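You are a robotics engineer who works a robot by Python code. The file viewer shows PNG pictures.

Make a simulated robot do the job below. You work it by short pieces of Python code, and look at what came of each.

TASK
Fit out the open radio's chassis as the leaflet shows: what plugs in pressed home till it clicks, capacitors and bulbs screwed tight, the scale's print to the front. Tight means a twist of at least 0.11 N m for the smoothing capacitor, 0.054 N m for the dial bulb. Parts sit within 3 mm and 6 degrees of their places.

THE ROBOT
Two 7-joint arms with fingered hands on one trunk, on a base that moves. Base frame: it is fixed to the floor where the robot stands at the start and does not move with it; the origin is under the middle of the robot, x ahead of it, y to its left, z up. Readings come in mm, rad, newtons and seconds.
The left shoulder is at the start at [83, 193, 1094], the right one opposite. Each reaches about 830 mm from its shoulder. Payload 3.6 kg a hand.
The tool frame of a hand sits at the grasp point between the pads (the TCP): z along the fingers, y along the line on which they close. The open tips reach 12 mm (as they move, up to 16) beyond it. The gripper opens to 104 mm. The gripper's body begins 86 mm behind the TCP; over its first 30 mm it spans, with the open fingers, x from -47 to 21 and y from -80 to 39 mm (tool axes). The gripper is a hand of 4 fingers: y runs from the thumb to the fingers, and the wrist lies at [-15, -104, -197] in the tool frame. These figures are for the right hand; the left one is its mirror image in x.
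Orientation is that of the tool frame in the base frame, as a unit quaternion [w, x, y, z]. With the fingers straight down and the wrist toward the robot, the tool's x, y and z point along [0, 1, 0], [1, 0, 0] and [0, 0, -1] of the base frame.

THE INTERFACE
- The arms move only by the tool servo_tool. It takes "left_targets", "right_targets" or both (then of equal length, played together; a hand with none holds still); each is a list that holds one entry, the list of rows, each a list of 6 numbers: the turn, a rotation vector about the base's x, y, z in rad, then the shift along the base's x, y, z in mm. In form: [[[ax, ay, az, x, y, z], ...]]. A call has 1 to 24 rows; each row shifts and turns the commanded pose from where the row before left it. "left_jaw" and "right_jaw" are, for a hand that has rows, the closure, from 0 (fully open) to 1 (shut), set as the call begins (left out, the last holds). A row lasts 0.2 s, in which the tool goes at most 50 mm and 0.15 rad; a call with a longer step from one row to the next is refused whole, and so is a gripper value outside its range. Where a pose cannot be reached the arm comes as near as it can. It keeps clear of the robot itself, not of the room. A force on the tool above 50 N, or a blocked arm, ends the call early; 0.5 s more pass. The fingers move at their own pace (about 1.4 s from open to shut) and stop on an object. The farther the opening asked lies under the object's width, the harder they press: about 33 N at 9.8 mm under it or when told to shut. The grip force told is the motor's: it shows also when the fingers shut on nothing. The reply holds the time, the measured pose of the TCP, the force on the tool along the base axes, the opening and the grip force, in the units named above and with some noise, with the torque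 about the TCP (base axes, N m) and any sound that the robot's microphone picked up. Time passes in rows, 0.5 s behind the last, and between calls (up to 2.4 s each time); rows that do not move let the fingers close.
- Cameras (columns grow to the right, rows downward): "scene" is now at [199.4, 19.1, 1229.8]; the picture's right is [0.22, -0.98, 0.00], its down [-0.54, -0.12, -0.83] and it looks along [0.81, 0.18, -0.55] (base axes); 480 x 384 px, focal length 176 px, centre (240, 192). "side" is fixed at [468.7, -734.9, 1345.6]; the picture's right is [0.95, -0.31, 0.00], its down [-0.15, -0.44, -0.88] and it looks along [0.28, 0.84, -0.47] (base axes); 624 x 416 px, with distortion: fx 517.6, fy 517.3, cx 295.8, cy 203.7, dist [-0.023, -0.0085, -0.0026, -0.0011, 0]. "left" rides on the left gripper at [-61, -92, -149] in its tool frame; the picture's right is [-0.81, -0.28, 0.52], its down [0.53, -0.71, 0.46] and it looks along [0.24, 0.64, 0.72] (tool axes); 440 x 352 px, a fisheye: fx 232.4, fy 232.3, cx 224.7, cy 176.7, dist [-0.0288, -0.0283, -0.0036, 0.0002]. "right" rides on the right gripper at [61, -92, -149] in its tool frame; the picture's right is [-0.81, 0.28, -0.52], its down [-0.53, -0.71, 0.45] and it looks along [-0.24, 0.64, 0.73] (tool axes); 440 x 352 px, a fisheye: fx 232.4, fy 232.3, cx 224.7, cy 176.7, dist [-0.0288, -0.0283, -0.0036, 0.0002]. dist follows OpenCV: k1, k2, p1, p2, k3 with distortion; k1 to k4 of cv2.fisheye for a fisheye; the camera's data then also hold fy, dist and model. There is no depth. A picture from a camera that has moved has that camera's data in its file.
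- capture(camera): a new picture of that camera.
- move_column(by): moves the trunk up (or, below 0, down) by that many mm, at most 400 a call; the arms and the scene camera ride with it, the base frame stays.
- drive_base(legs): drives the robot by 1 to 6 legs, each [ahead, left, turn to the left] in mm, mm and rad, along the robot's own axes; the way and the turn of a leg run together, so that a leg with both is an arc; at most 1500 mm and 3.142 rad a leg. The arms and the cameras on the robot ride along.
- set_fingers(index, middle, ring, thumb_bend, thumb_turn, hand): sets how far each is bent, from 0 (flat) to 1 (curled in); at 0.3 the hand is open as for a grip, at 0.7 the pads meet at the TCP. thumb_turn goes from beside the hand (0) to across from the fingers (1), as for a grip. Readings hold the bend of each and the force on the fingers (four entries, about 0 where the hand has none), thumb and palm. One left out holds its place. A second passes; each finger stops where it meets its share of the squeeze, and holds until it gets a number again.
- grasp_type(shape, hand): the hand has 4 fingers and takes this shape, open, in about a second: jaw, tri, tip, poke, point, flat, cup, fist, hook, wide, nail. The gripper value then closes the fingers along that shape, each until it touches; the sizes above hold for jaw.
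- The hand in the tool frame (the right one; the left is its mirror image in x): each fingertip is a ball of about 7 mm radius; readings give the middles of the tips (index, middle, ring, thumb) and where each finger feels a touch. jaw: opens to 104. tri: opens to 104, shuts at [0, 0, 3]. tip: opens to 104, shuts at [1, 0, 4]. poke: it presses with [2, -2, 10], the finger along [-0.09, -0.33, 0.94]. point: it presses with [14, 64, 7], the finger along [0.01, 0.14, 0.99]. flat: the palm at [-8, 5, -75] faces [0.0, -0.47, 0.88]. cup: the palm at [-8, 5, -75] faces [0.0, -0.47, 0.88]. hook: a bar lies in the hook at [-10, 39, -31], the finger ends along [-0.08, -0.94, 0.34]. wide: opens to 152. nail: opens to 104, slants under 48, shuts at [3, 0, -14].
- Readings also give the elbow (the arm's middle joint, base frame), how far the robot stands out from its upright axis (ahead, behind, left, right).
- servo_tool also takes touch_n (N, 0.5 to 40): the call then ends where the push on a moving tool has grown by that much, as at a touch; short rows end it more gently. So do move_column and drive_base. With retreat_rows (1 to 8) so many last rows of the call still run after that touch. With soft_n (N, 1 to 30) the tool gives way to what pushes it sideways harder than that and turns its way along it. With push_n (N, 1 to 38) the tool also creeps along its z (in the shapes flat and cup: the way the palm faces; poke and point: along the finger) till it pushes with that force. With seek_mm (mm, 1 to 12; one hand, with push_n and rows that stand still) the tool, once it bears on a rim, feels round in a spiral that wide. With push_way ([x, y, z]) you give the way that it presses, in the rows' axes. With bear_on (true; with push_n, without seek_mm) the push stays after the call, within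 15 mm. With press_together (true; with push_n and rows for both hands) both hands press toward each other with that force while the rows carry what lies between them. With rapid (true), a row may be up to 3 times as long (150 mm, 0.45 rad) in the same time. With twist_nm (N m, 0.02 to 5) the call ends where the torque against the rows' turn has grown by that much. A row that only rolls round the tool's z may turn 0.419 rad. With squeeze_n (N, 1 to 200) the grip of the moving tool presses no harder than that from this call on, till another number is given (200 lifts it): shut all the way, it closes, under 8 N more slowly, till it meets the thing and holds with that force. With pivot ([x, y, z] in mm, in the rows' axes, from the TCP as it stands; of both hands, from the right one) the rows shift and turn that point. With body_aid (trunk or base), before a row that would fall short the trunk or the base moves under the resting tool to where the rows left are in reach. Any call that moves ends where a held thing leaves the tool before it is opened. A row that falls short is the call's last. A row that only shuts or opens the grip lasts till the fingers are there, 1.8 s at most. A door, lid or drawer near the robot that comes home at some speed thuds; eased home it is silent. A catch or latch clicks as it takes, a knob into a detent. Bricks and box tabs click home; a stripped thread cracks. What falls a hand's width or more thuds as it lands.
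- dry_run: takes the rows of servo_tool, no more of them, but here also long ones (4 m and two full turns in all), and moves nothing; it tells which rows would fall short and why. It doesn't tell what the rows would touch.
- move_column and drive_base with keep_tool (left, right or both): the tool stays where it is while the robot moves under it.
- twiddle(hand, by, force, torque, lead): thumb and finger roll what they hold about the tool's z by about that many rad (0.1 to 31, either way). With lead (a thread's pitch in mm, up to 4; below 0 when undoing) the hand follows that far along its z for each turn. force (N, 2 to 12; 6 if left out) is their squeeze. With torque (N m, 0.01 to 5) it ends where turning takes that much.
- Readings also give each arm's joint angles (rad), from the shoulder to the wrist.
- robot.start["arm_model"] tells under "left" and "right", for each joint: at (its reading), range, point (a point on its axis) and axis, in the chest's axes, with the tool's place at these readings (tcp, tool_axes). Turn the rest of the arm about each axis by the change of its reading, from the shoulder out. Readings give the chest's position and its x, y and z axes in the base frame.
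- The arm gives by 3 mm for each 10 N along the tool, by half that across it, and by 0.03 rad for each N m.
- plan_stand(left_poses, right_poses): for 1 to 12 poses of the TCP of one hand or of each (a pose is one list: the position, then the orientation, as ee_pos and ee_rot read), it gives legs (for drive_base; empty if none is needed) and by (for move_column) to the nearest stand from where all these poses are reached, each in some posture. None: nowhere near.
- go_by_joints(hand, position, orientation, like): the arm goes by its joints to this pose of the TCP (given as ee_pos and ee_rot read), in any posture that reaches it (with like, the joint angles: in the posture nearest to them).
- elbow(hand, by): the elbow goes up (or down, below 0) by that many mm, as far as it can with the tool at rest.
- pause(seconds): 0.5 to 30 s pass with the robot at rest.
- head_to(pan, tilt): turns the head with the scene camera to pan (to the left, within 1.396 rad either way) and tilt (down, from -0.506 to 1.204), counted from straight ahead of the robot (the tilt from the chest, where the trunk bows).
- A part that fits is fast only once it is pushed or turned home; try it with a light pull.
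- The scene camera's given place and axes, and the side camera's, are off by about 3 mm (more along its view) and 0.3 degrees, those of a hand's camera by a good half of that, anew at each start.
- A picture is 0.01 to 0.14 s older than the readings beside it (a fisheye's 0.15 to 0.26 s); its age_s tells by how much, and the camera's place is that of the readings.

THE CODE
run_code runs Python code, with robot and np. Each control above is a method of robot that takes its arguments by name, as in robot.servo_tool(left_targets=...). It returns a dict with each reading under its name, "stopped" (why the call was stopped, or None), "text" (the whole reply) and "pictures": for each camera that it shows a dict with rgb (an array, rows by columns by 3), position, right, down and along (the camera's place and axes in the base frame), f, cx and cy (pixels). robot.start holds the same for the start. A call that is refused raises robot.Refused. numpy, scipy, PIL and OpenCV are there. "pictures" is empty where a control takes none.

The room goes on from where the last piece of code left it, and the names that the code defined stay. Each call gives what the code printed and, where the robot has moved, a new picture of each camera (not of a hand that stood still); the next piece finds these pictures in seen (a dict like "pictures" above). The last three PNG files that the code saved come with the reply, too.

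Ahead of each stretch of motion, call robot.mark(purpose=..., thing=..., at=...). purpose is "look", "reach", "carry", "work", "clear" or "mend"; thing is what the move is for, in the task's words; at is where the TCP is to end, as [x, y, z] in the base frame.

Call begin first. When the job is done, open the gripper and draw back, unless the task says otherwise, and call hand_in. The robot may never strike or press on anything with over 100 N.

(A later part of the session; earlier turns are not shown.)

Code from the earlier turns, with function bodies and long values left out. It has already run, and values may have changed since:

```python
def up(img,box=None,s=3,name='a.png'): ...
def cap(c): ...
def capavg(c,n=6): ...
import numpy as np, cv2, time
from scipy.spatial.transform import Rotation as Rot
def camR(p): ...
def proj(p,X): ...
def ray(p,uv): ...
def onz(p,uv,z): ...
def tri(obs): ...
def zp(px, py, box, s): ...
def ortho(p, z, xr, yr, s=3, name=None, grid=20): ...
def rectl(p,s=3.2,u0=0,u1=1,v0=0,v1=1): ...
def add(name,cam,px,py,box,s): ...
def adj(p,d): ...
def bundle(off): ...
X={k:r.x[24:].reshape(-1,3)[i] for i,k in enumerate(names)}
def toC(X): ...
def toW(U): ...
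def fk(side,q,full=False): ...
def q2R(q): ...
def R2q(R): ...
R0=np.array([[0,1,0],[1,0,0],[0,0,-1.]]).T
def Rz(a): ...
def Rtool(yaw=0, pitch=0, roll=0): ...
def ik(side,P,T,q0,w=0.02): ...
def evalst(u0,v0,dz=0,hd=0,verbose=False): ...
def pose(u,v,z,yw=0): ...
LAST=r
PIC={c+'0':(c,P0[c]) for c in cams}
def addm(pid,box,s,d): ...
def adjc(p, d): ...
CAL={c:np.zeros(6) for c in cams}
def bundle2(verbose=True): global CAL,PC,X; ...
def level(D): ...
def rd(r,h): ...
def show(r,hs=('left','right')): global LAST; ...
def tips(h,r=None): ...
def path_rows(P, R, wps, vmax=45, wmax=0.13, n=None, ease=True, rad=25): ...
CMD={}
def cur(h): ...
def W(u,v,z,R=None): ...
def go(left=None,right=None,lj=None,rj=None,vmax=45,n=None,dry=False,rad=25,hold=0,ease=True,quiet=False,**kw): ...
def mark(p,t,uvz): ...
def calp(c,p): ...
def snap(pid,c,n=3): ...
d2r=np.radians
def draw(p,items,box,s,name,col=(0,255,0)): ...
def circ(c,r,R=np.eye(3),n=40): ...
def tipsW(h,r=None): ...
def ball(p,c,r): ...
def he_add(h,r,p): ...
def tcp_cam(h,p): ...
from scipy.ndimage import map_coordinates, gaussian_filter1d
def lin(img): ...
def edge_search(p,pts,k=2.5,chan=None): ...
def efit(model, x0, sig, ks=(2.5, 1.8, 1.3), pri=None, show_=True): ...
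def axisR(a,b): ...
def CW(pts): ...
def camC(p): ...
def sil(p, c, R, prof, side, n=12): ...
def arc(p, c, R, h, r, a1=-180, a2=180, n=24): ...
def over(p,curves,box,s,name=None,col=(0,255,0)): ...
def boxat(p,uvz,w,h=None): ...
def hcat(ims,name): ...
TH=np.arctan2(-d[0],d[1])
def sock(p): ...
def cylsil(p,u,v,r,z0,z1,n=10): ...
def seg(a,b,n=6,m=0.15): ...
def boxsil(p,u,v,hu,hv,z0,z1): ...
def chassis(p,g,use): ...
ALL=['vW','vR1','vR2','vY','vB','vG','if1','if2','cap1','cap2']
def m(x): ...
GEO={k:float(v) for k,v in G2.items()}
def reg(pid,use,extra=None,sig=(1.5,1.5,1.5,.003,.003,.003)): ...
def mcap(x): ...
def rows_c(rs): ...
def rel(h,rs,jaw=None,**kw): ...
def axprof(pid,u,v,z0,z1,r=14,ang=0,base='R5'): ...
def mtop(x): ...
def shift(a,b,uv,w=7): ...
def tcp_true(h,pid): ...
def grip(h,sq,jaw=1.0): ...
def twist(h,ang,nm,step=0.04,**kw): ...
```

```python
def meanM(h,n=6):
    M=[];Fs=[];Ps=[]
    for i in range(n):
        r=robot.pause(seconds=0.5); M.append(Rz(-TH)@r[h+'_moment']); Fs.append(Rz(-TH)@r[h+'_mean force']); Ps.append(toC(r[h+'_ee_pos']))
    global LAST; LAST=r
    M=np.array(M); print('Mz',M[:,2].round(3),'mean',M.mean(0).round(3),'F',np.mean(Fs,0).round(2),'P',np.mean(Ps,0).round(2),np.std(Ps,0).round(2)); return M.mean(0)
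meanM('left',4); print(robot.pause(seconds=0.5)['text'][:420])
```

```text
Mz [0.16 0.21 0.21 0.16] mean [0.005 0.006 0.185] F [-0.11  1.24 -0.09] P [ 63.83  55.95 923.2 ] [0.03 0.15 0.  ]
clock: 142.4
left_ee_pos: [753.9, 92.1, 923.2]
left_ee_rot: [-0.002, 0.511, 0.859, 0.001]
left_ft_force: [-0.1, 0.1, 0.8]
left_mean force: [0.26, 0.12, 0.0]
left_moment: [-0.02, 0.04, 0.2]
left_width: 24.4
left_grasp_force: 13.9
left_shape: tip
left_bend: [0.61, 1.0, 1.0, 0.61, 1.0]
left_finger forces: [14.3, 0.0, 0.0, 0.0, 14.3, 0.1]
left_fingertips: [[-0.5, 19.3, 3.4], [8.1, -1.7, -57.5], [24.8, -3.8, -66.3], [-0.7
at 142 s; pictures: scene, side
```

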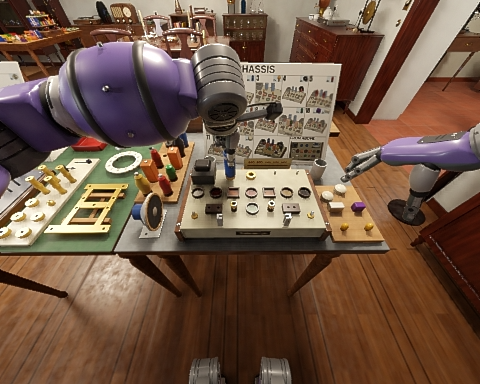

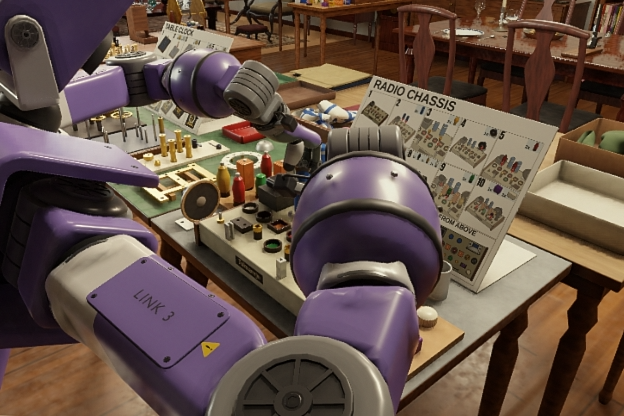

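```python
def go2(h,wps,jaw=None,pre=0,**kw):
    # like go, for one hand, with pre still rows first (to let go)
    wps=wps if isinstance(wps,list) else [wps]
    pk={k:kw.pop(k) for k in ('vmax','n','rad','ease','wmax') if k in kw}; hold=kw.pop('hold',0); dry=kw.pop('dry',False)
    rows=[[0.]*6]*pre+path_rows(*cur(h),wps,**pk)+[[0.]*6]*hold
    a={h+'_targets':[rows]}
    if dry: r=robot.dry_run(**a); print(len(rows),'rows;',r['text'].split('\n')[0:3]); return r
    if jaw is not None: a[h+'_jaw']=float(jaw)
    Rl=[x[1] for x in wps if x[1] is not None]; Re=Rl[-1] if Rl else cur(h)[1]
    r=robot.servo_tool(**a,**kw)
    if r['stopped']: CMD.pop(h,None)
    else: CMD[h]=(np.array(wps[-1][0],float),Re)
    show(r,[h]); return r
M={k:toC(X[k]) for k in X}; print({k:M[k].round(1) for k in ['pCb','pB','pW','pOb','pRb','pG','pRa','pY','pOa']})
u,v,_=M['pCb']
wp=[W(64,56,968),W(190,200,965,Rtool(0)),W(u,v,922)]
go2('left',wp,dry=True)
mark('clear','smoothing capacitor',(64,56,968)); 
r=rel('left',[(0,0,0)],jaw=0.6)
mark('reach','smoothing capacitor',(u,v,922))
r=go2('left',wp,vmax=38,rad=18); tips('left')
pl=snap('L10','left')
def rings(c,r,hs): return [circ(toW([c[0],c[1],z]),r) for z in hs]
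draw(pl,rings(M['pCb'],13.5,[889])+rings(M['pCb'],14.3,[817])+rings(M['pB'],5,[900])+rings(M['pW'],5,[893]),(190,150,380,320),7,'a.png');
```

```text
{'pCb': array([280.6, 238.9, 889. ]), 'pB': array([221. , 239. , 899.9]), 'pW': array([283. , 300.4, 892.5]), 'pOb': array([160.8, 239.3, 882.8]), 'pRb': array([161.3, 299.3, 885.5]), 'pG': array([101.9, 239.1, 864.6]), 'pRa': array([ 40.7, 239.9, 886.5]), 'pY': array([ 40.3, 299.4, 891.5]), 'pOa': array([101.2, 299.8, 881.7])}
10 rows; ['every row is in reach', 'left fingertips at the last pose, as now bent (base frame): [[906.0, 349.0, 918.0], [883.0, 350.0, 980.0], [875.0, 365.0, 988.0], [870.0, 335.0, 919.0]]']
t 143.9 stopped: None left joints allow a turn about the tool's z of: [2.967, -2.269]
  l uvz [ 63.8  55.7 923.2] rot [ 0.2 -0.1  6.6] F [-0.3  0.2 -0.1] M [-0.039 -0.017 -0.03 ] w 41.5 g 0.1 ff [0.1, 0.0, 0.1, 0.0, 0.0, 0.0]
   meanF [-0.41 -0.03 -0.03]
t 146.6 stopped: None left joints allow a turn about the tool's z of: [0.349, -0.698]
  l uvz [281.2 239.3 922.5] rot [-0.   0.3 -0. ] F [ 0.6 -0.2 -0.2] M [-0.004 -0.009 -0.02 ] w 41.2 g 0.1 ff [0.0, 0.0, 0.0, 0.0, 0.0, 0.0]
  tips [[0.1, 28.2, 4.5], [7.7, -4.1, -47.6], [24.5, -6.5, -55.4], [0.4, -29.5, 3.2]] bend [0.53, 0.93, 0.95, 0.54, 1.0] q [2.124, 0.394, -1.346, 0.714, 1.183, -1.086, 0.351] elbow [-105.  312. 1090.]
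at 147 s; pictures: scene, left, side, a.png
```

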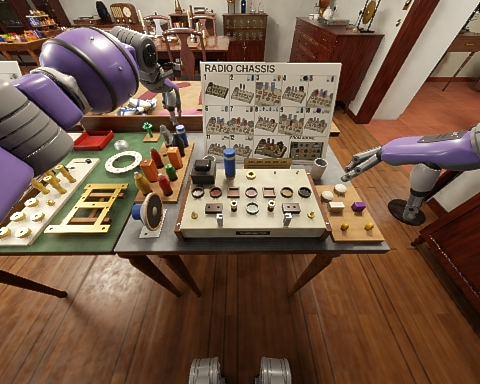

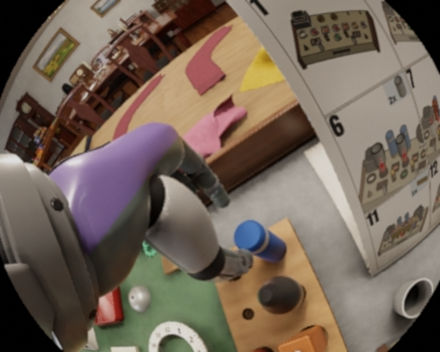

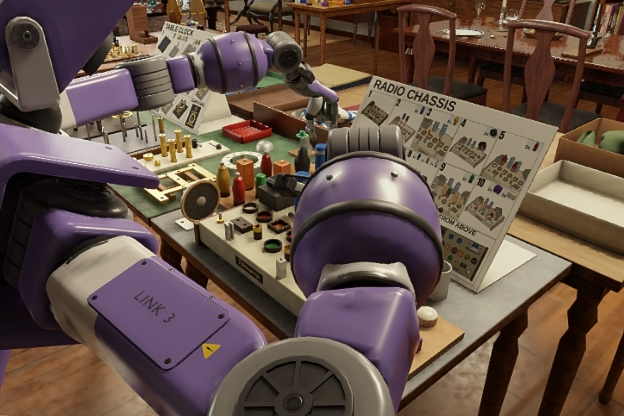

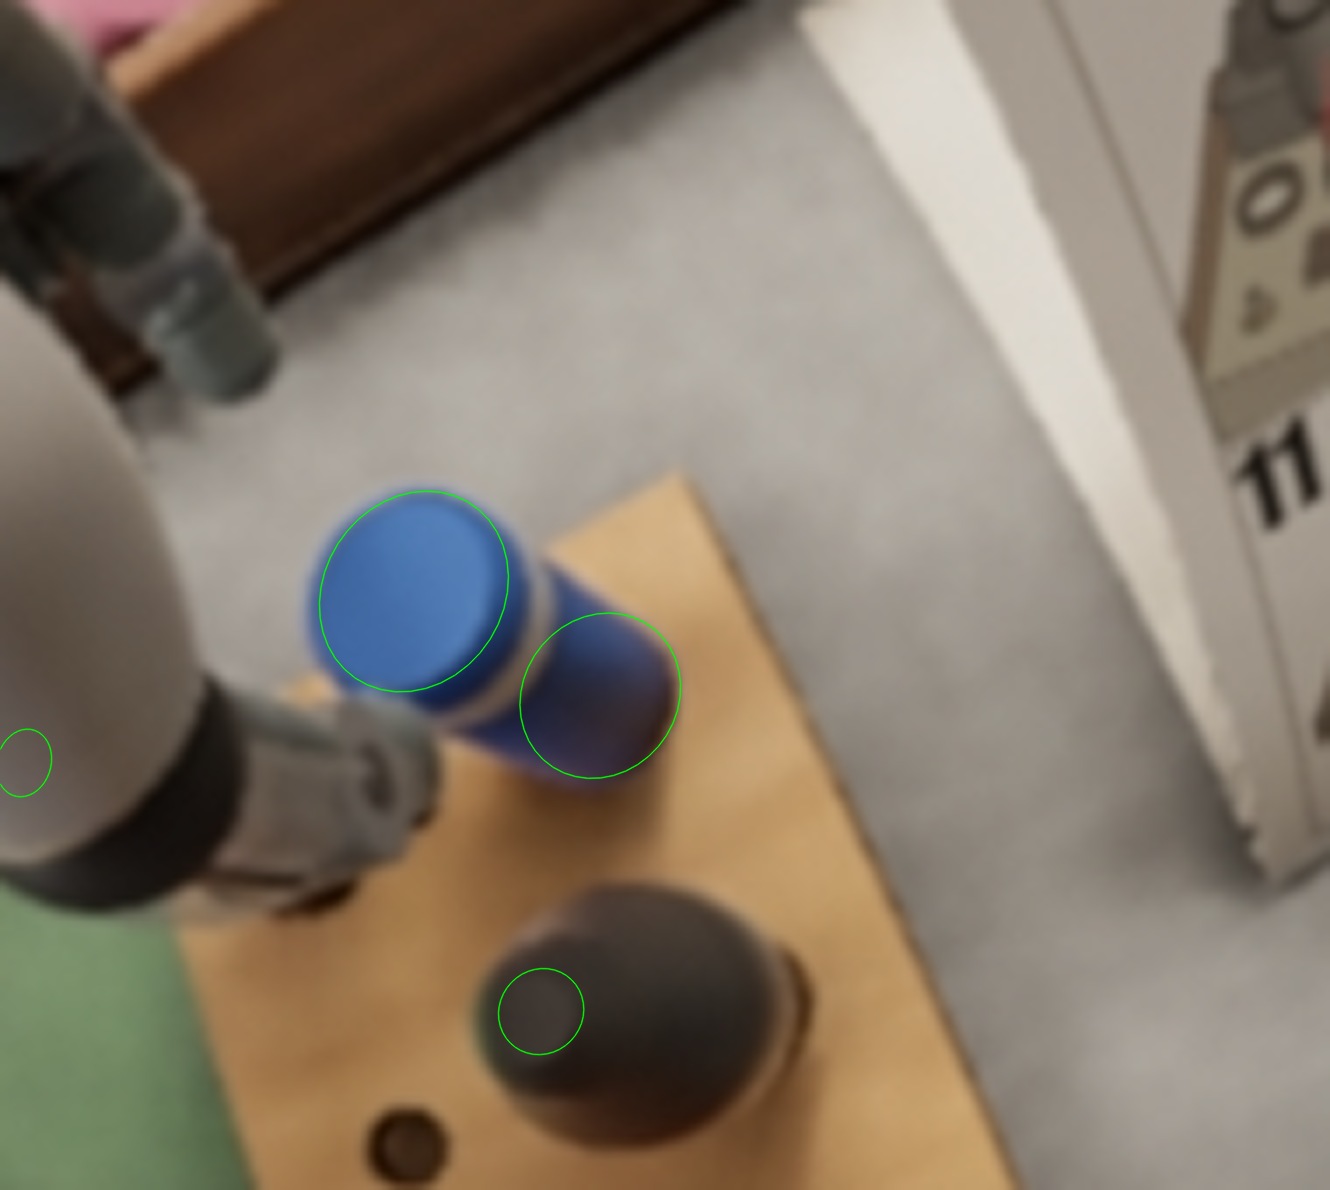

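```python
mark('reach','smoothing capacitor',(281,239.8,878))
r=go2('left',W(281,239.8,878),jaw=0.64,vmax=25)
r=grip('left',12)
pl=snap('L11','left',2)
ok=20<r['left_width']<30
if ok:
    mark('carry','smoothing capacitor',(65,-3,950))
    r=go2('left',[W(281,239.8,1005),W(150,150,1035),W(50,20,1035),W(65,-3,1010),W(65,-3,950)],dry=True)
```

```text
t 147.6 stopped: None left joints allow a turn about the tool's z of: [0.349, -0.698]
  l uvz [280.9 239.6 877.6] rot [-0.   0.3  0.1] F [ 0.6  0.3 -0.3] M [-0.017 -0.015  0.   ] w 39.6 g 0.0 ff [0.0, 0.0, 0.0, 0.0, 0.0, 0.0]
t 149.1 stopped: None left joints allow a turn about the tool's z of: [0.349, -0.698]
  l uvz [281.  239.8 878.1] rot [-0.   0.3  0.1] F [-0.5  0.1  0.9] M [-0.015 -0.037  0.   ] w 28.3 g 5.7 ff [4.0, 0.0, 0.1, 0.0, 3.9, 0.0]
  tips [[0.1, 19.9, 4.0], [7.3, -3.2, -52.9], [25.1, -7.7, -60.0], [-0.3, -20.4, 3.2]] bend [0.6, 0.97, 0.98, 0.59, 1.0] q [2.046, 0.4, -1.344, 0.726, 1.147, -1.016, 0.374] elbow [-105.  315. 1069.]
  touch [[-2.2, 14.9, 3.9], None, None, [-1.1, -14.4, 3.4]] meanF [-0.34  0.07  0.04]
14 rows; ['every row is in reach', 'left fingertips at the last pose, as now bent (base frame): [[795.0, 46.0, 946.0], [771.0, 45.0, 1003.0], [761.0, 59.0, 1010.0], [757.0, 31.0, 948.0]]']
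at 149 s; pictures: scene, left, side
```

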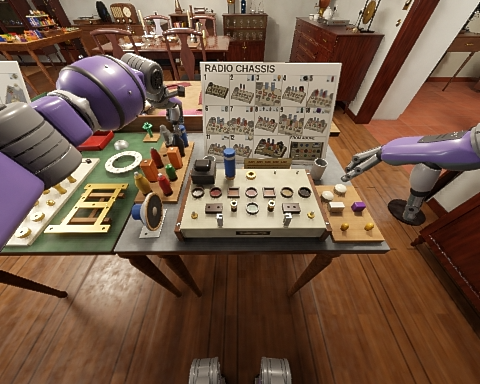

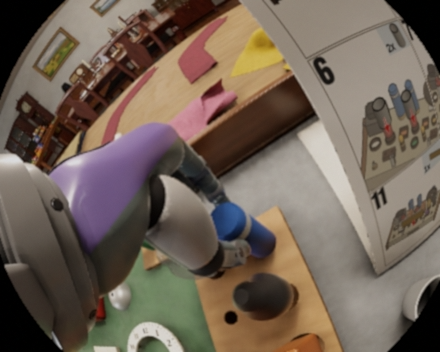

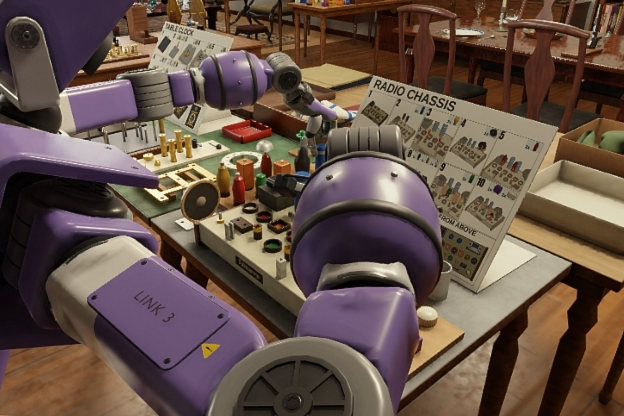

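```python
r=go2('left',[W(281,239.8,1000),W(170,115,1030),W(65,-2.5,1025),W(65,-2.5,950)],pre=1,vmax=38,rad=25); tips('left'); print(r['left_touch'])
pl=snap('L12','left'); pr=snap('R12','right'); he_add('left',r,PIC['L12'][1])
NOC=[k for k in ALL if k[:3]!='cap']
pl=reg('L12',['vR2','vY','vB','vG','if1','if2']); pr=reg('R12',NOC)
print(tcp_true('left','L12'))
x=efit(mcap,[64.5,-2,889,0,0,14.4],[3,3,3,.03,.03,.1]); print('lean deg',np.degrees(x[3:5]))
hcat([over(pl,mcap(x)+chassis(pl,GEO,['cap2']),boxat(pl,(64,-2,910),90),8),over(pr,mcap(x)+chassis(pr,GEO,['cap2']),boxat(pr,(64,-2,910),90),8)],'a.png')
```

```text
t 153.0 stopped: None left joints allow a turn about the tool's z of: [2.618, -1.745]
  l uvz [ 64.5  -3.6 951.6] rot [-0.   0.3  0.1] F [ 0.2 -0.4 -0.3] M [ 0.011  0.028 -0.01 ] w 25.3 g 12.3 ff [10.4, 0.1, 0.0, 0.0, 10.4, 0.0]
  tips [[-1.1, 18.6, 3.6], [7.3, -1.8, -58.4], [23.7, -3.9, -66.3], [-0.2, -20.1, 2.6]] bend [0.61, 1.0, 1.0, 0.61, 1.0] q [2.22, 0.325, -1.471, 1.772, 1.023, -1.59, 1.421] elbow [-101.  294. 1114.]
[[-2.5, 15.2, 4.2], None, None, [-1.1, -14.6, 2.6]]
reg L12 [-0.93 -1.93  0.54 -0.05  0.03  0.03]
reg R12 [-1.67  1.67 -0.04  0.02  0.08 -0.29]
(array([ 65.9  ,  -2.105, 950.592]), array([0.01 , 0.208, 0.083]))
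fit [ 63.64  -5.09 886.92   0.01  -0.02  14.42] sd [0.44 0.33 0.78 0.03 0.03 0.09] medres 0.10706831060598199
lean deg [ 0.506 -0.866]
at 153 s; pictures: scene, left, side, a.png
```

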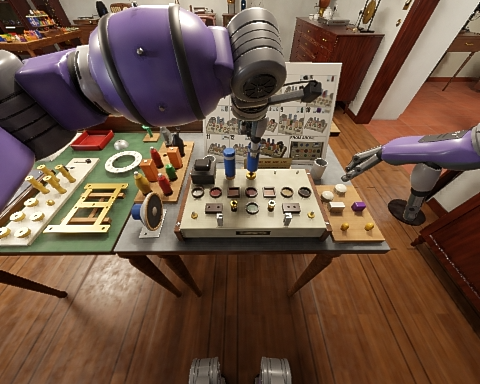

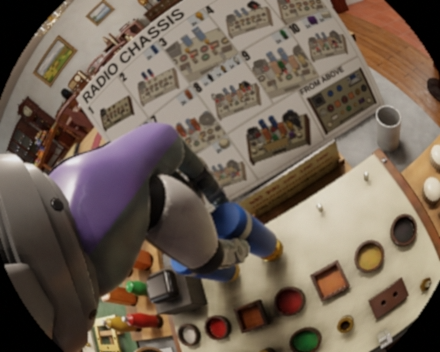

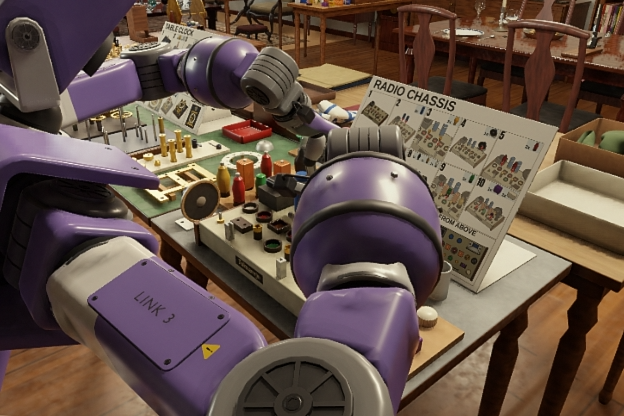

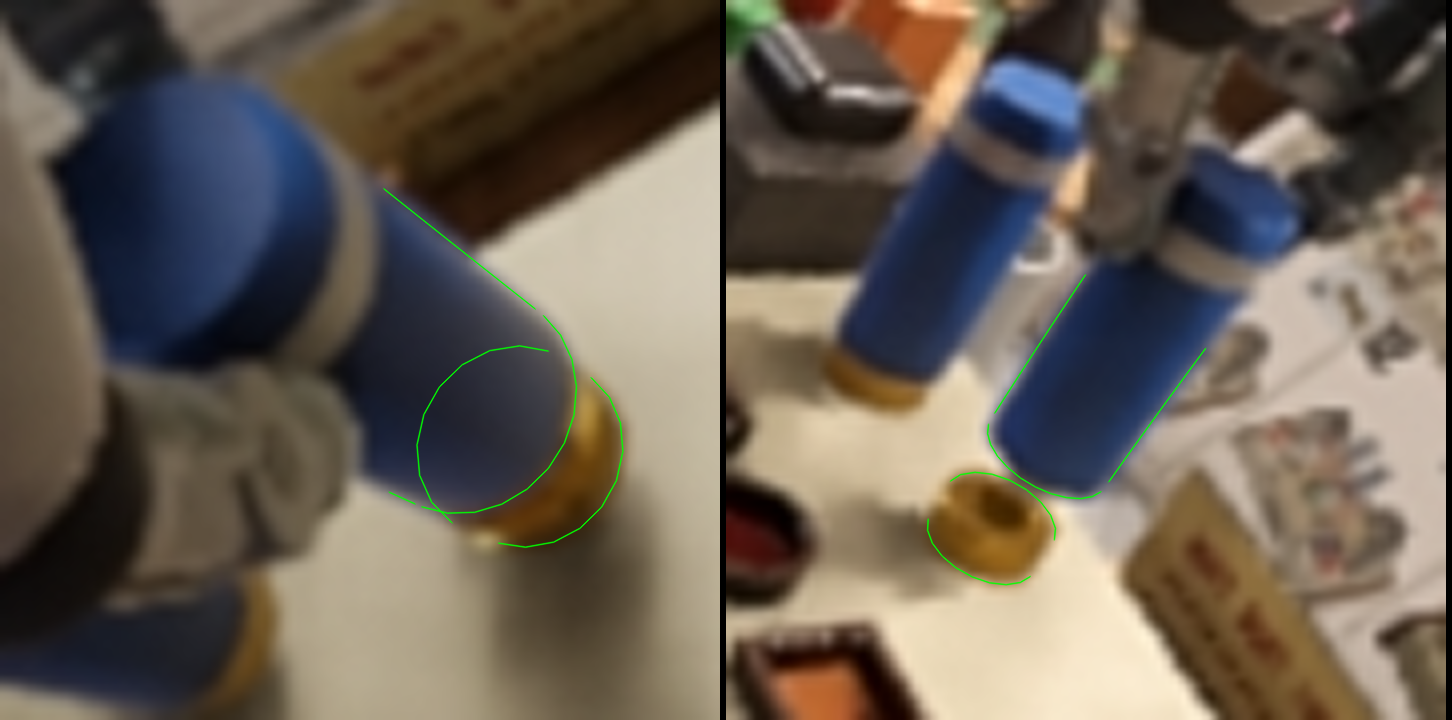

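```python
mark('carry','smoothing capacitor',(64.3,-1.4,936))
r=rel('left',[(-.1,1.2,-3),(-.1,1.0,-4),(0,0,-3)]+[(0,0,-1.5)]*8,touch_n=2.5)
tips('left'); print(r['left_touch'])
pl=snap('L13','left'); pr=snap('R13','right')
pl=reg('L13',['vR2','vY','vB','vG','if1','if2']); pr=reg('R13',NOC)
x=efit(mcap,[63.5,-3,873,0,0,14.4],[3,3,3,.03,.03,.1]); print('lean deg',np.degrees(x[3:5]))
hcat([over(pl,mcap(x),boxat(pl,(64,-2,900),90),8),over(pr,mcap(x),boxat(pr,(64,-2,900),90),8)],'a.png')
```

```text
t 154.8 stopped: stopped in row 6 (left hand): the force on the tool changed by as much as was asked; the commanded pose now lies on the row's line, as far along as the tool got left joints allow a turn about the tool's z of: [2.618, -1.745] | stopped in row 6 (left hand): the force on the tool changed by as much as was asked; the commanded pose now lies on the row's line, as far along as the tool got
  l uvz [ 64.4   0.6 937.9] rot [-0.   0.3  0.1] F [-0.2  0.3  0.1] M [ 0.006 -0.013 -0.01 ] w 25.4 g 12.4 ff [10.5, 0.0, 0.0, 0.0, 11.2, 0.1]
  tips [[-1.1, 18.6, 3.6], [7.3, -1.8, -58.4], [23.7, -3.9, -66.3], [-0.2, -20.1, 2.6]] bend [0.61, 1.0, 1.0, 0.6, 1.0] q [2.197, 0.335, -1.484, 1.787, 0.998, -1.58, 1.429] elbow [-100.  296. 1103.]
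[[-2.1, 13.7, 3.8], None, None, [-1.4, -14.8, 2.7]]
reg L13 [-0.76 -0.3   2.53 -0.16 -0.02 -0.02]
reg R13 [-1.68  1.7   0.09  0.02  0.07 -0.29]
fit [ 63.09  -2.72 872.24  -0.    -0.01  14.37] sd [0.69 0.52 1.05 0.02 0.02 0.1 ] medres 0.10398407243220312
lean deg [-0.137 -0.715]
at 155 s; pictures: scene, left, side, a.png
```

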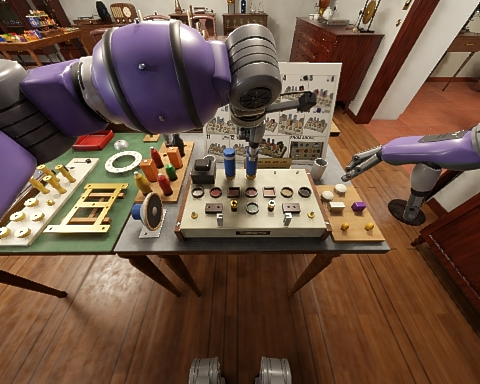

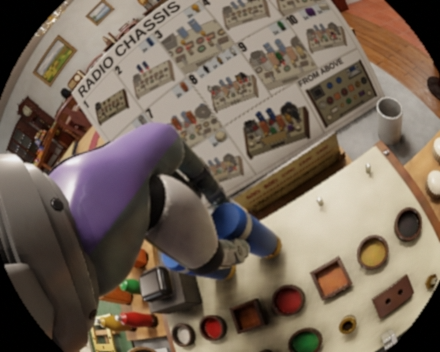

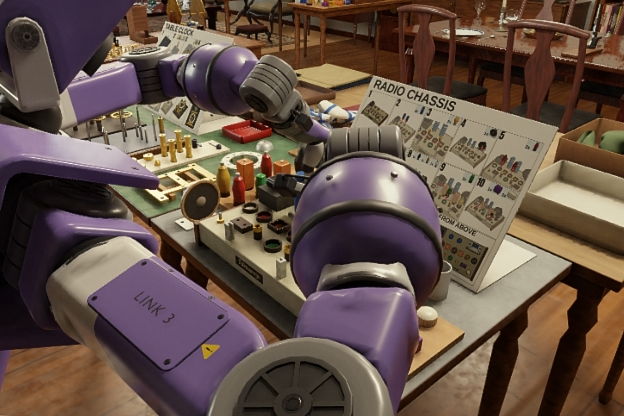

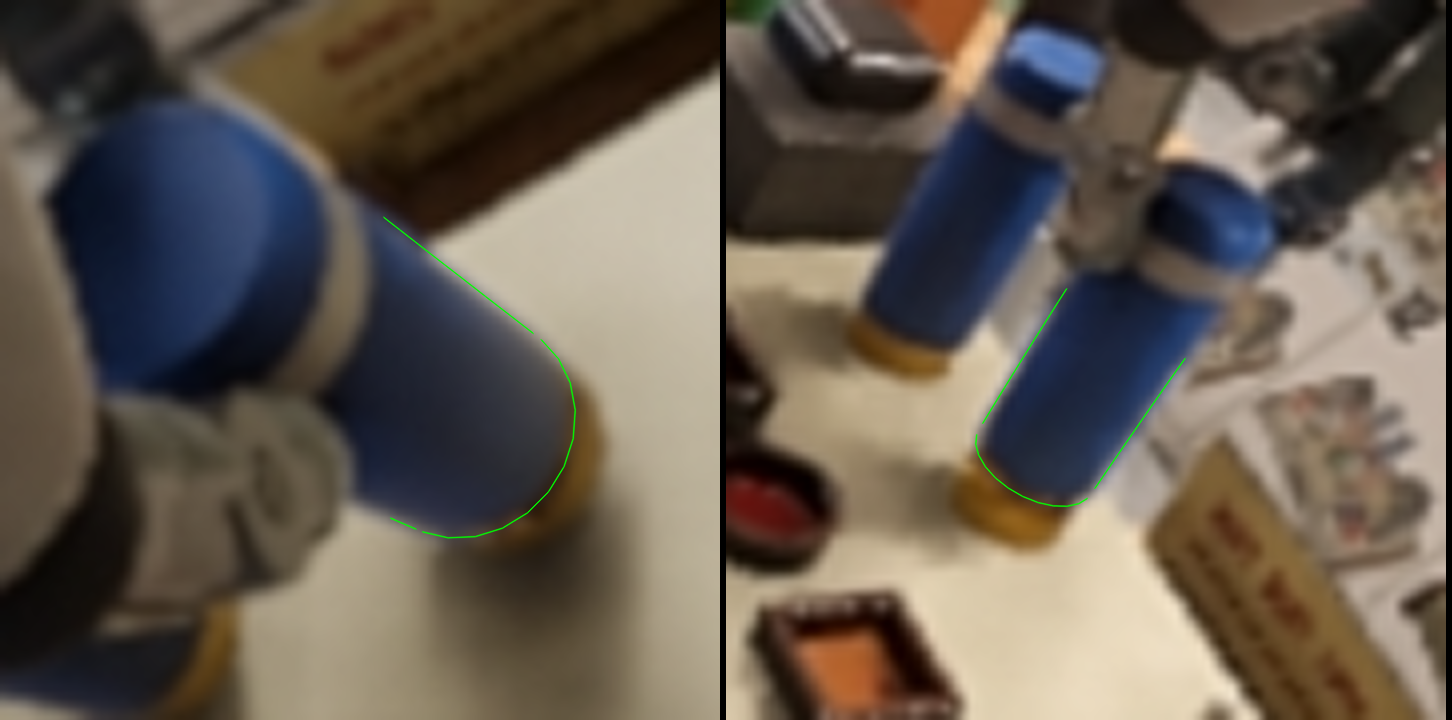

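```python
mark('work','smoothing capacitor',(64.4,-1.5,931))
P,R=rd(LAST,'left'); pv=R@np.array([-1.5,-0.6,0])
r=rel('left',[(0,0,-0.1,0,0,0)]+[(0,0,-0.2,0,0,0)]*2+[(0,0,-0.1,0,0,0)]+[(0,0,0)]*2,push_n=3,pivot=[float(a) for a in pv])
tips('left'); print(r['left_touch'])
pr=snap('R14','right'); 
def band(pid,u,v,base):
    zs,o=axprof(pid,u,v,850,950,base=base); s=(o[:,0]-o[:,2])/(o.sum(1)+20); g=np.gradient(gaussian_filter1d(s,3))
    lo=(zs>858)&(zs<885); hi=(zs>905)&(zs<945)
    print(pid,'bottom',zs[lo][g[lo].argmin()],'band',zs[hi][g[hi].argmax()],zs[hi][g[hi].argmin()])
band('R13',64,-2.5,'R13'); band('R14',64,-2.5,'R13')
b=boxat(PC['R13'],(64,-2,900),80); hcat([over(PC[k],[],b,8) for k in ('R13','R14')],'a.png')
```

```text
t 156.1 stopped: None left joints allow a turn about the tool's z of: [1.92, -2.443]
  l uvz [ 66.    1.4 936.4] rot [  0.3  -0.1 -34.6] F [0.8 2.7 2. ] M [0.007 0.019 0.   ] w 25.9 g 11.1 ff [10.4, 0.1, 0.1, 0.1, 11.6, 0.0]
   meanF [0.39 2.92 1.6 ]
  tips [[-0.1, 19.0, 4.5], [7.3, -1.8, -58.4], [23.7, -3.9, -66.3], [-1.1, -19.6, 2.4]] bend [0.61, 1.0, 1.0, 0.6, 1.0] q [2.136, 0.475, -1.415, 1.784, 1.159, -1.234, 0.75] elbow [-113.  338. 1095.]
[[-1.3, 14.1, 2.6], None, None, [-2.3, -14.6, 2.7]]
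R13 bottom 872.75 band 930.5 942.25
R14 bottom 872.5 band 930.5 941.75
at 156 s; pictures: scene, left, side, a.png
```

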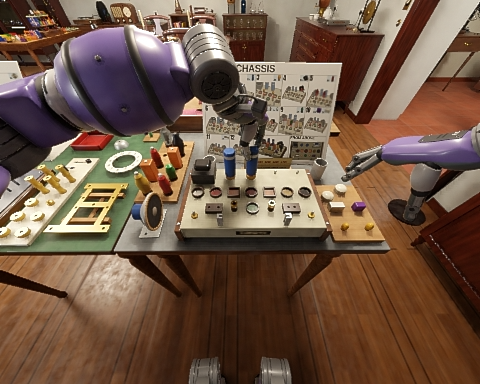

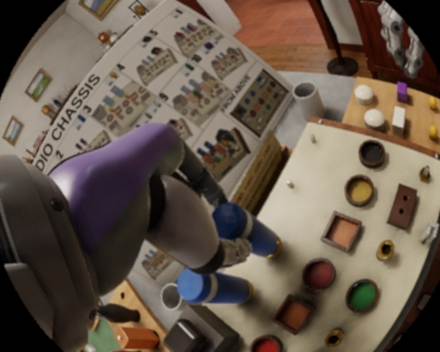

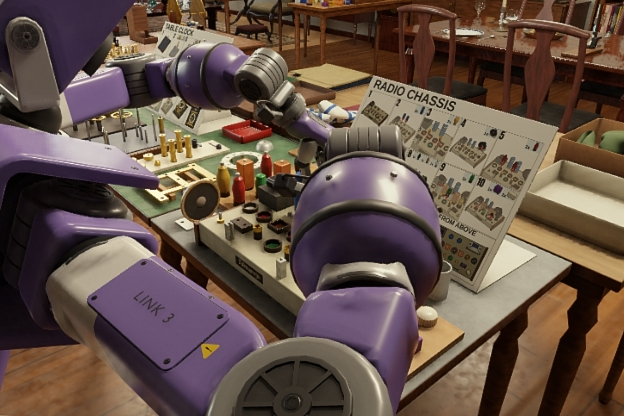

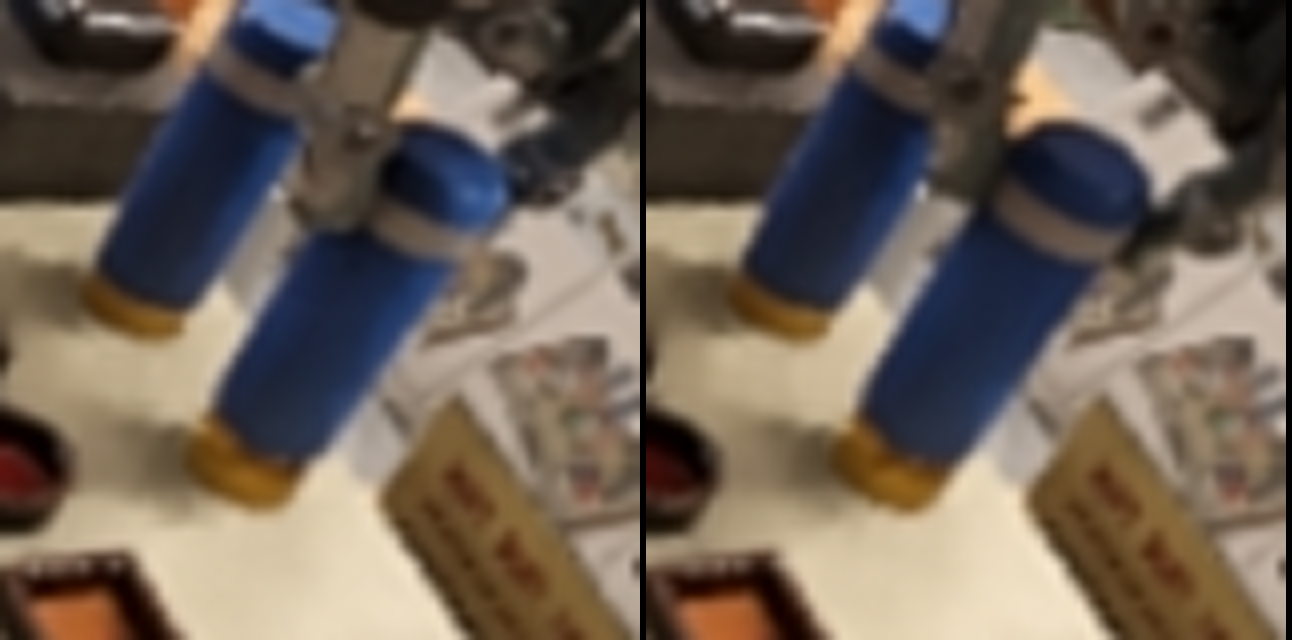

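```python
r=robot.twiddle(hand='left',by=19,force=10,torque=0.08,lead=2.0); CMD.pop('left',None); show(r,['left']); tips('left')
pr=snap('R15','right'); band('R15',64,-2.5,'R13')
hcat([over(PC[k],[],b,8) for k in ('R14','R15')],'a.png')
```

```text
t 198.0 stopped: the twist at the wrist rose to the torque asked for fingers rolled: 13.631 | strokes: 21 | stopped: the twist at the wrist rose to the torque asked for
  l uvz [ 66.   -0.2 931.5] rot [  0.3   0.  -34.5] F [ 0.5 -0.1 -0.1] M [-0.015 -0.037 -0.02 ] w 31.2 g 0.1 ff [0.0, 0.0, 0.0, 0.1, 0.0, 0.1]
  tips [[-6.6, 22.0, 3.5], [7.6, -3.6, -52.0], [25.2, -5.3, -59.3], [5.7, -22.7, 3.0]] bend [0.58, 0.96, 0.97, 0.6, 1.0] q [2.128, 0.473, -1.421, 1.785, 1.147, -1.229, 0.757] elbow [-111.  339. 1090.]
R15 bottom 868.75 band 924.75 936.25
at 198 s; pictures: scene, left, side, a.png
```

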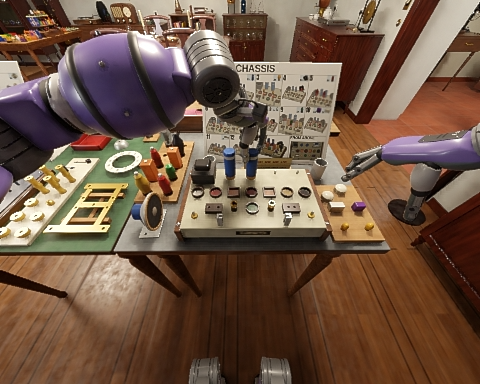

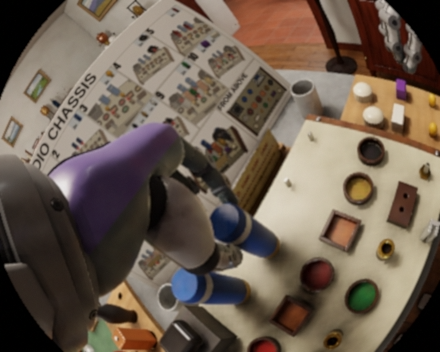

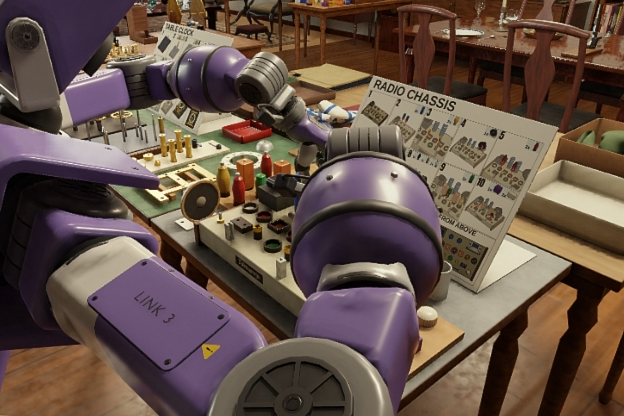

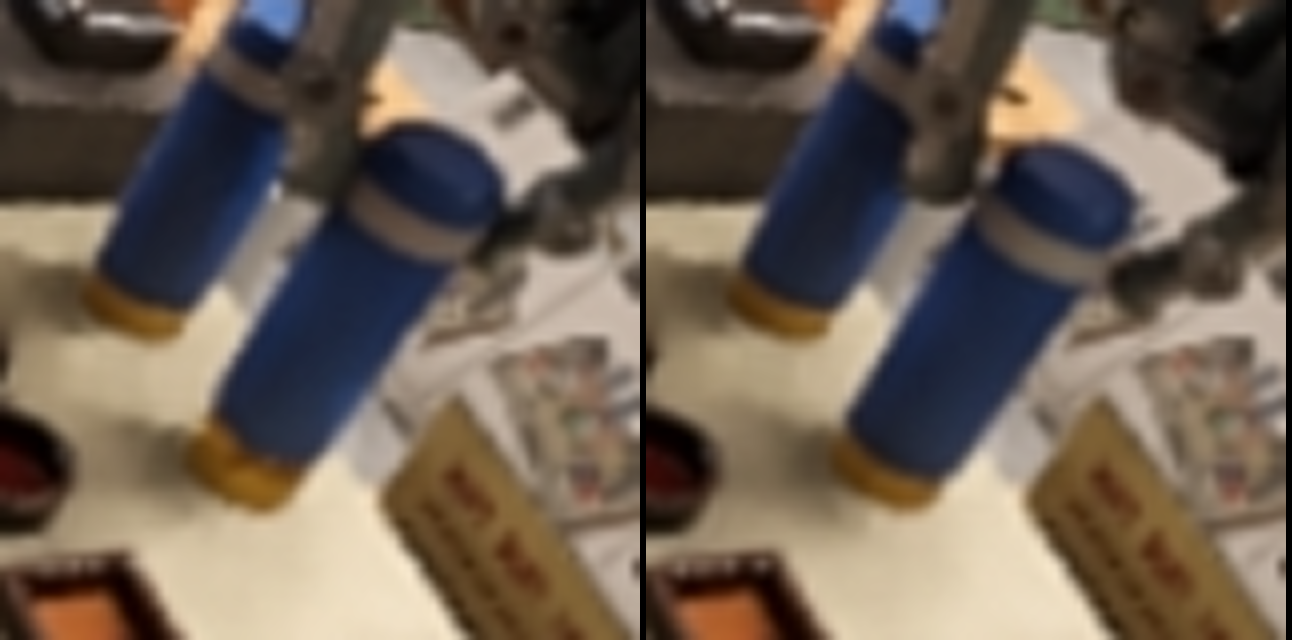

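```python
r=rel('left',[(-.3,-.5,-2),(0,0,-2)],jaw=0.63); tips('left')
r=grip('left',14)
r=twist('left',0.6,0.15)
meanM('left',3);
```

```text
t 198.8 stopped: None left joints allow a turn about the tool's z of: [2.094, -2.443]
  l uvz [ 66.5  -1.4 927.8] rot [  0.4   0.  -34.5] F [ 0.4 -0.3 -0.1] M [-0.009  0.004  0.   ] w 36.7 g 0.0 ff [0.0, 0.0, 0.1, 0.1, 0.1, 0.1]
  tips [[-0.1, 26.2, 4.1], [9.4, -4.1, -46.4], [24.9, -7.6, -55.3], [-0.1, -27.4, 3.0]] bend [0.55, 0.93, 0.95, 0.56, 1.0] q [2.121, 0.471, -1.424, 1.785, 1.138, -1.225, 0.761] elbow [-113.  337. 1087.]
t 200.3 stopped: None left joints allow a turn about the tool's z of: [2.094, -2.443]
  l uvz [ 66.2  -1.1 927.4] rot [  0.3   0.  -34.5] F [0.1 0.9 0.4] M [-0.015  0.017 -0.01 ] w 24.2 g 14.3 ff [12.6, 0.0, 0.1, 0.0, 12.7, 0.0]
  tips [[-0.8, 17.5, 4.2], [8.8, -3.4, -52.8], [24.2, -7.1, -61.1], [0.4, -19.7, 2.9]] bend [0.61, 0.97, 0.99, 0.6, 1.0] q [2.119, 0.473, -1.424, 1.787, 1.138, -1.225, 0.761] elbow [-113.  337. 1087.]
  touch [[-0.4, 13.6, 3.2], None, None, [-0.8, -15.1, 3.1]] meanF [-0.28  0.12  0.18]
t 203.0 stopped: stopped in row 7 (left hand): the torque grew by the amount asked; the commanded pose is now the measured one left joints allow a turn about the tool's z of: [1.745, -2.618] | stopped in row 7 (left hand): the torque grew by the amount asked; the commanded pose is now the measured one
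  l uvz [ 66.   -1.1 927.4] rot [  0.1   0.1 -47.2] F [-0.8  1.1  0.5] M [0.035 0.008 0.15 ] w 23.6 g 14.3 ff [13.0, 0.0, 0.0, 0.1, 14.0, 0.0]
  tips [[-0.6, 19.0, 3.9], [8.0, -1.5, -58.0], [24.5, -4.3, -66.2], [-2.3, -19.6, 3.4]] bend [0.61, 1.0, 1.0, 0.61, 1.0] q [2.094, 0.492, -1.389, 1.731, 1.279, -1.145, 0.45] elbow [-116.  343. 1084.]
  touch [[0.0, 14.1, 4.0], None, None, [-2.1, -14.9, 2.5]]
Mz [0.23 0.19 0.22] mean [ 0.01  -0.011  0.213] F [-0.8   0.31 -0.08] P [ 66.03  -1.17 927.5 ] [0.07 0.08 0.  ]
at 205 s; pictures: scene, left, side
```

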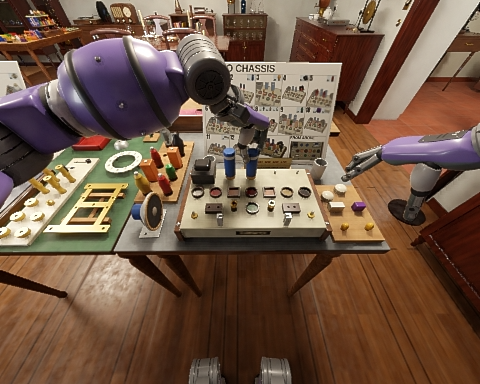

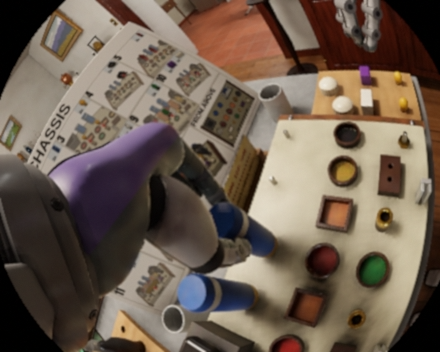

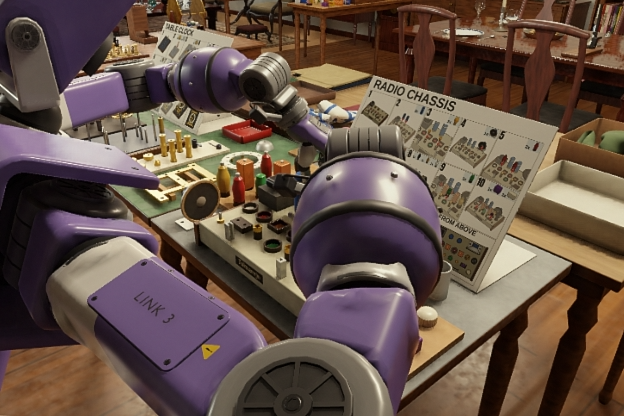

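```python
print(M['spkC'].round(1),M['spkH'].round(1),M['bA'].round(1),M['bB'].round(1))
wp=[W(66,-1,975),W(10,170,975,Rtool(d2r(-10))),W(-52,272,935,Rtool(0))]
go2('left',wp,dry=True)
mark('clear','smoothing capacitor',(-52,272,935))
r=go2('left',wp,jaw=0.5,pre=2,vmax=40,rad=18); tips('left')
mark('reach','dial bulb',(-81,-226,850))
r=show(robot.grasp_type(shape='tip',hand='right'),['right']); tips('right')
pl=snap('L16','left'); pr=snap('R16','right'); he_add('left',r,PIC['L16'][1]); he_add('right',r,PIC['R16'][1])
up(pl['rgb'],(200,140,440,352),6,'a.png'); up(pr['rgb'],(130,190,260,300),9,'b.png')
```

```text
[-53.6 235.2 852.6] [-86.7 265.1 802.7] [ -81.  -226.   827.9] [ -80.6 -286.5  827.6]
11 rows; ['every row is in reach', 'left fingertips at the last pose, as now bent (base frame): [[584.0, 256.0, 931.0], [561.0, 258.0, 993.0], [554.0, 272.0, 1001.0], [548.0, 243.0, 932.0]]']
t 208.6 stopped: None left joints allow a turn about the tool's z of: [4.014, -2.094]
  l uvz [-52.4 273.6 934.6] rot [ 0.1 -0.2 -0.3] F [-0.6 -0.2  0. ] M [0.026 0.011 0.   ] w 52.0 g 0.1 ff [0.0, 0.1, 0.1, 0.1, 0.0, 0.0]
  tips [[0.6, 33.0, 4.4], [9.3, -3.5, -47.3], [25.2, -7.0, -56.3], [-0.1, -34.1, 2.9]] bend [0.49, 0.93, 0.95, 0.51, 1.0] q [2.094, 1.395, -1.326, 2.457, 1.14, -1.382, 1.087] elbow [-317.  526. 1089.]
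t 209.5 stopped: None 
  r uvz [ -84.8 -226.1  951.2] rot [-0.2  0.  34.9] F [-0.   0.8 -0.5] M [ 0.019 -0.007  0.01 ] w 103.5 g 0.0 ff [0.0, 0.1, 0.0, 0.1, 0.2, 0.1]
  tips [[0.9, 58.2, 3.1], [-9.5, -3.3, -45.0], [-25.4, -7.7, -53.3], [0.2, -58.7, 1.6]] bend [0.3, 0.92, 0.94, 0.3, 0.97] q [1.716, 1.592, -0.906, 2.349, -1.511, 1.094, -2.965] elbow [-386. -474. 1098.]
at 210 s; pictures: scene, left, side, a.png, b.png
```

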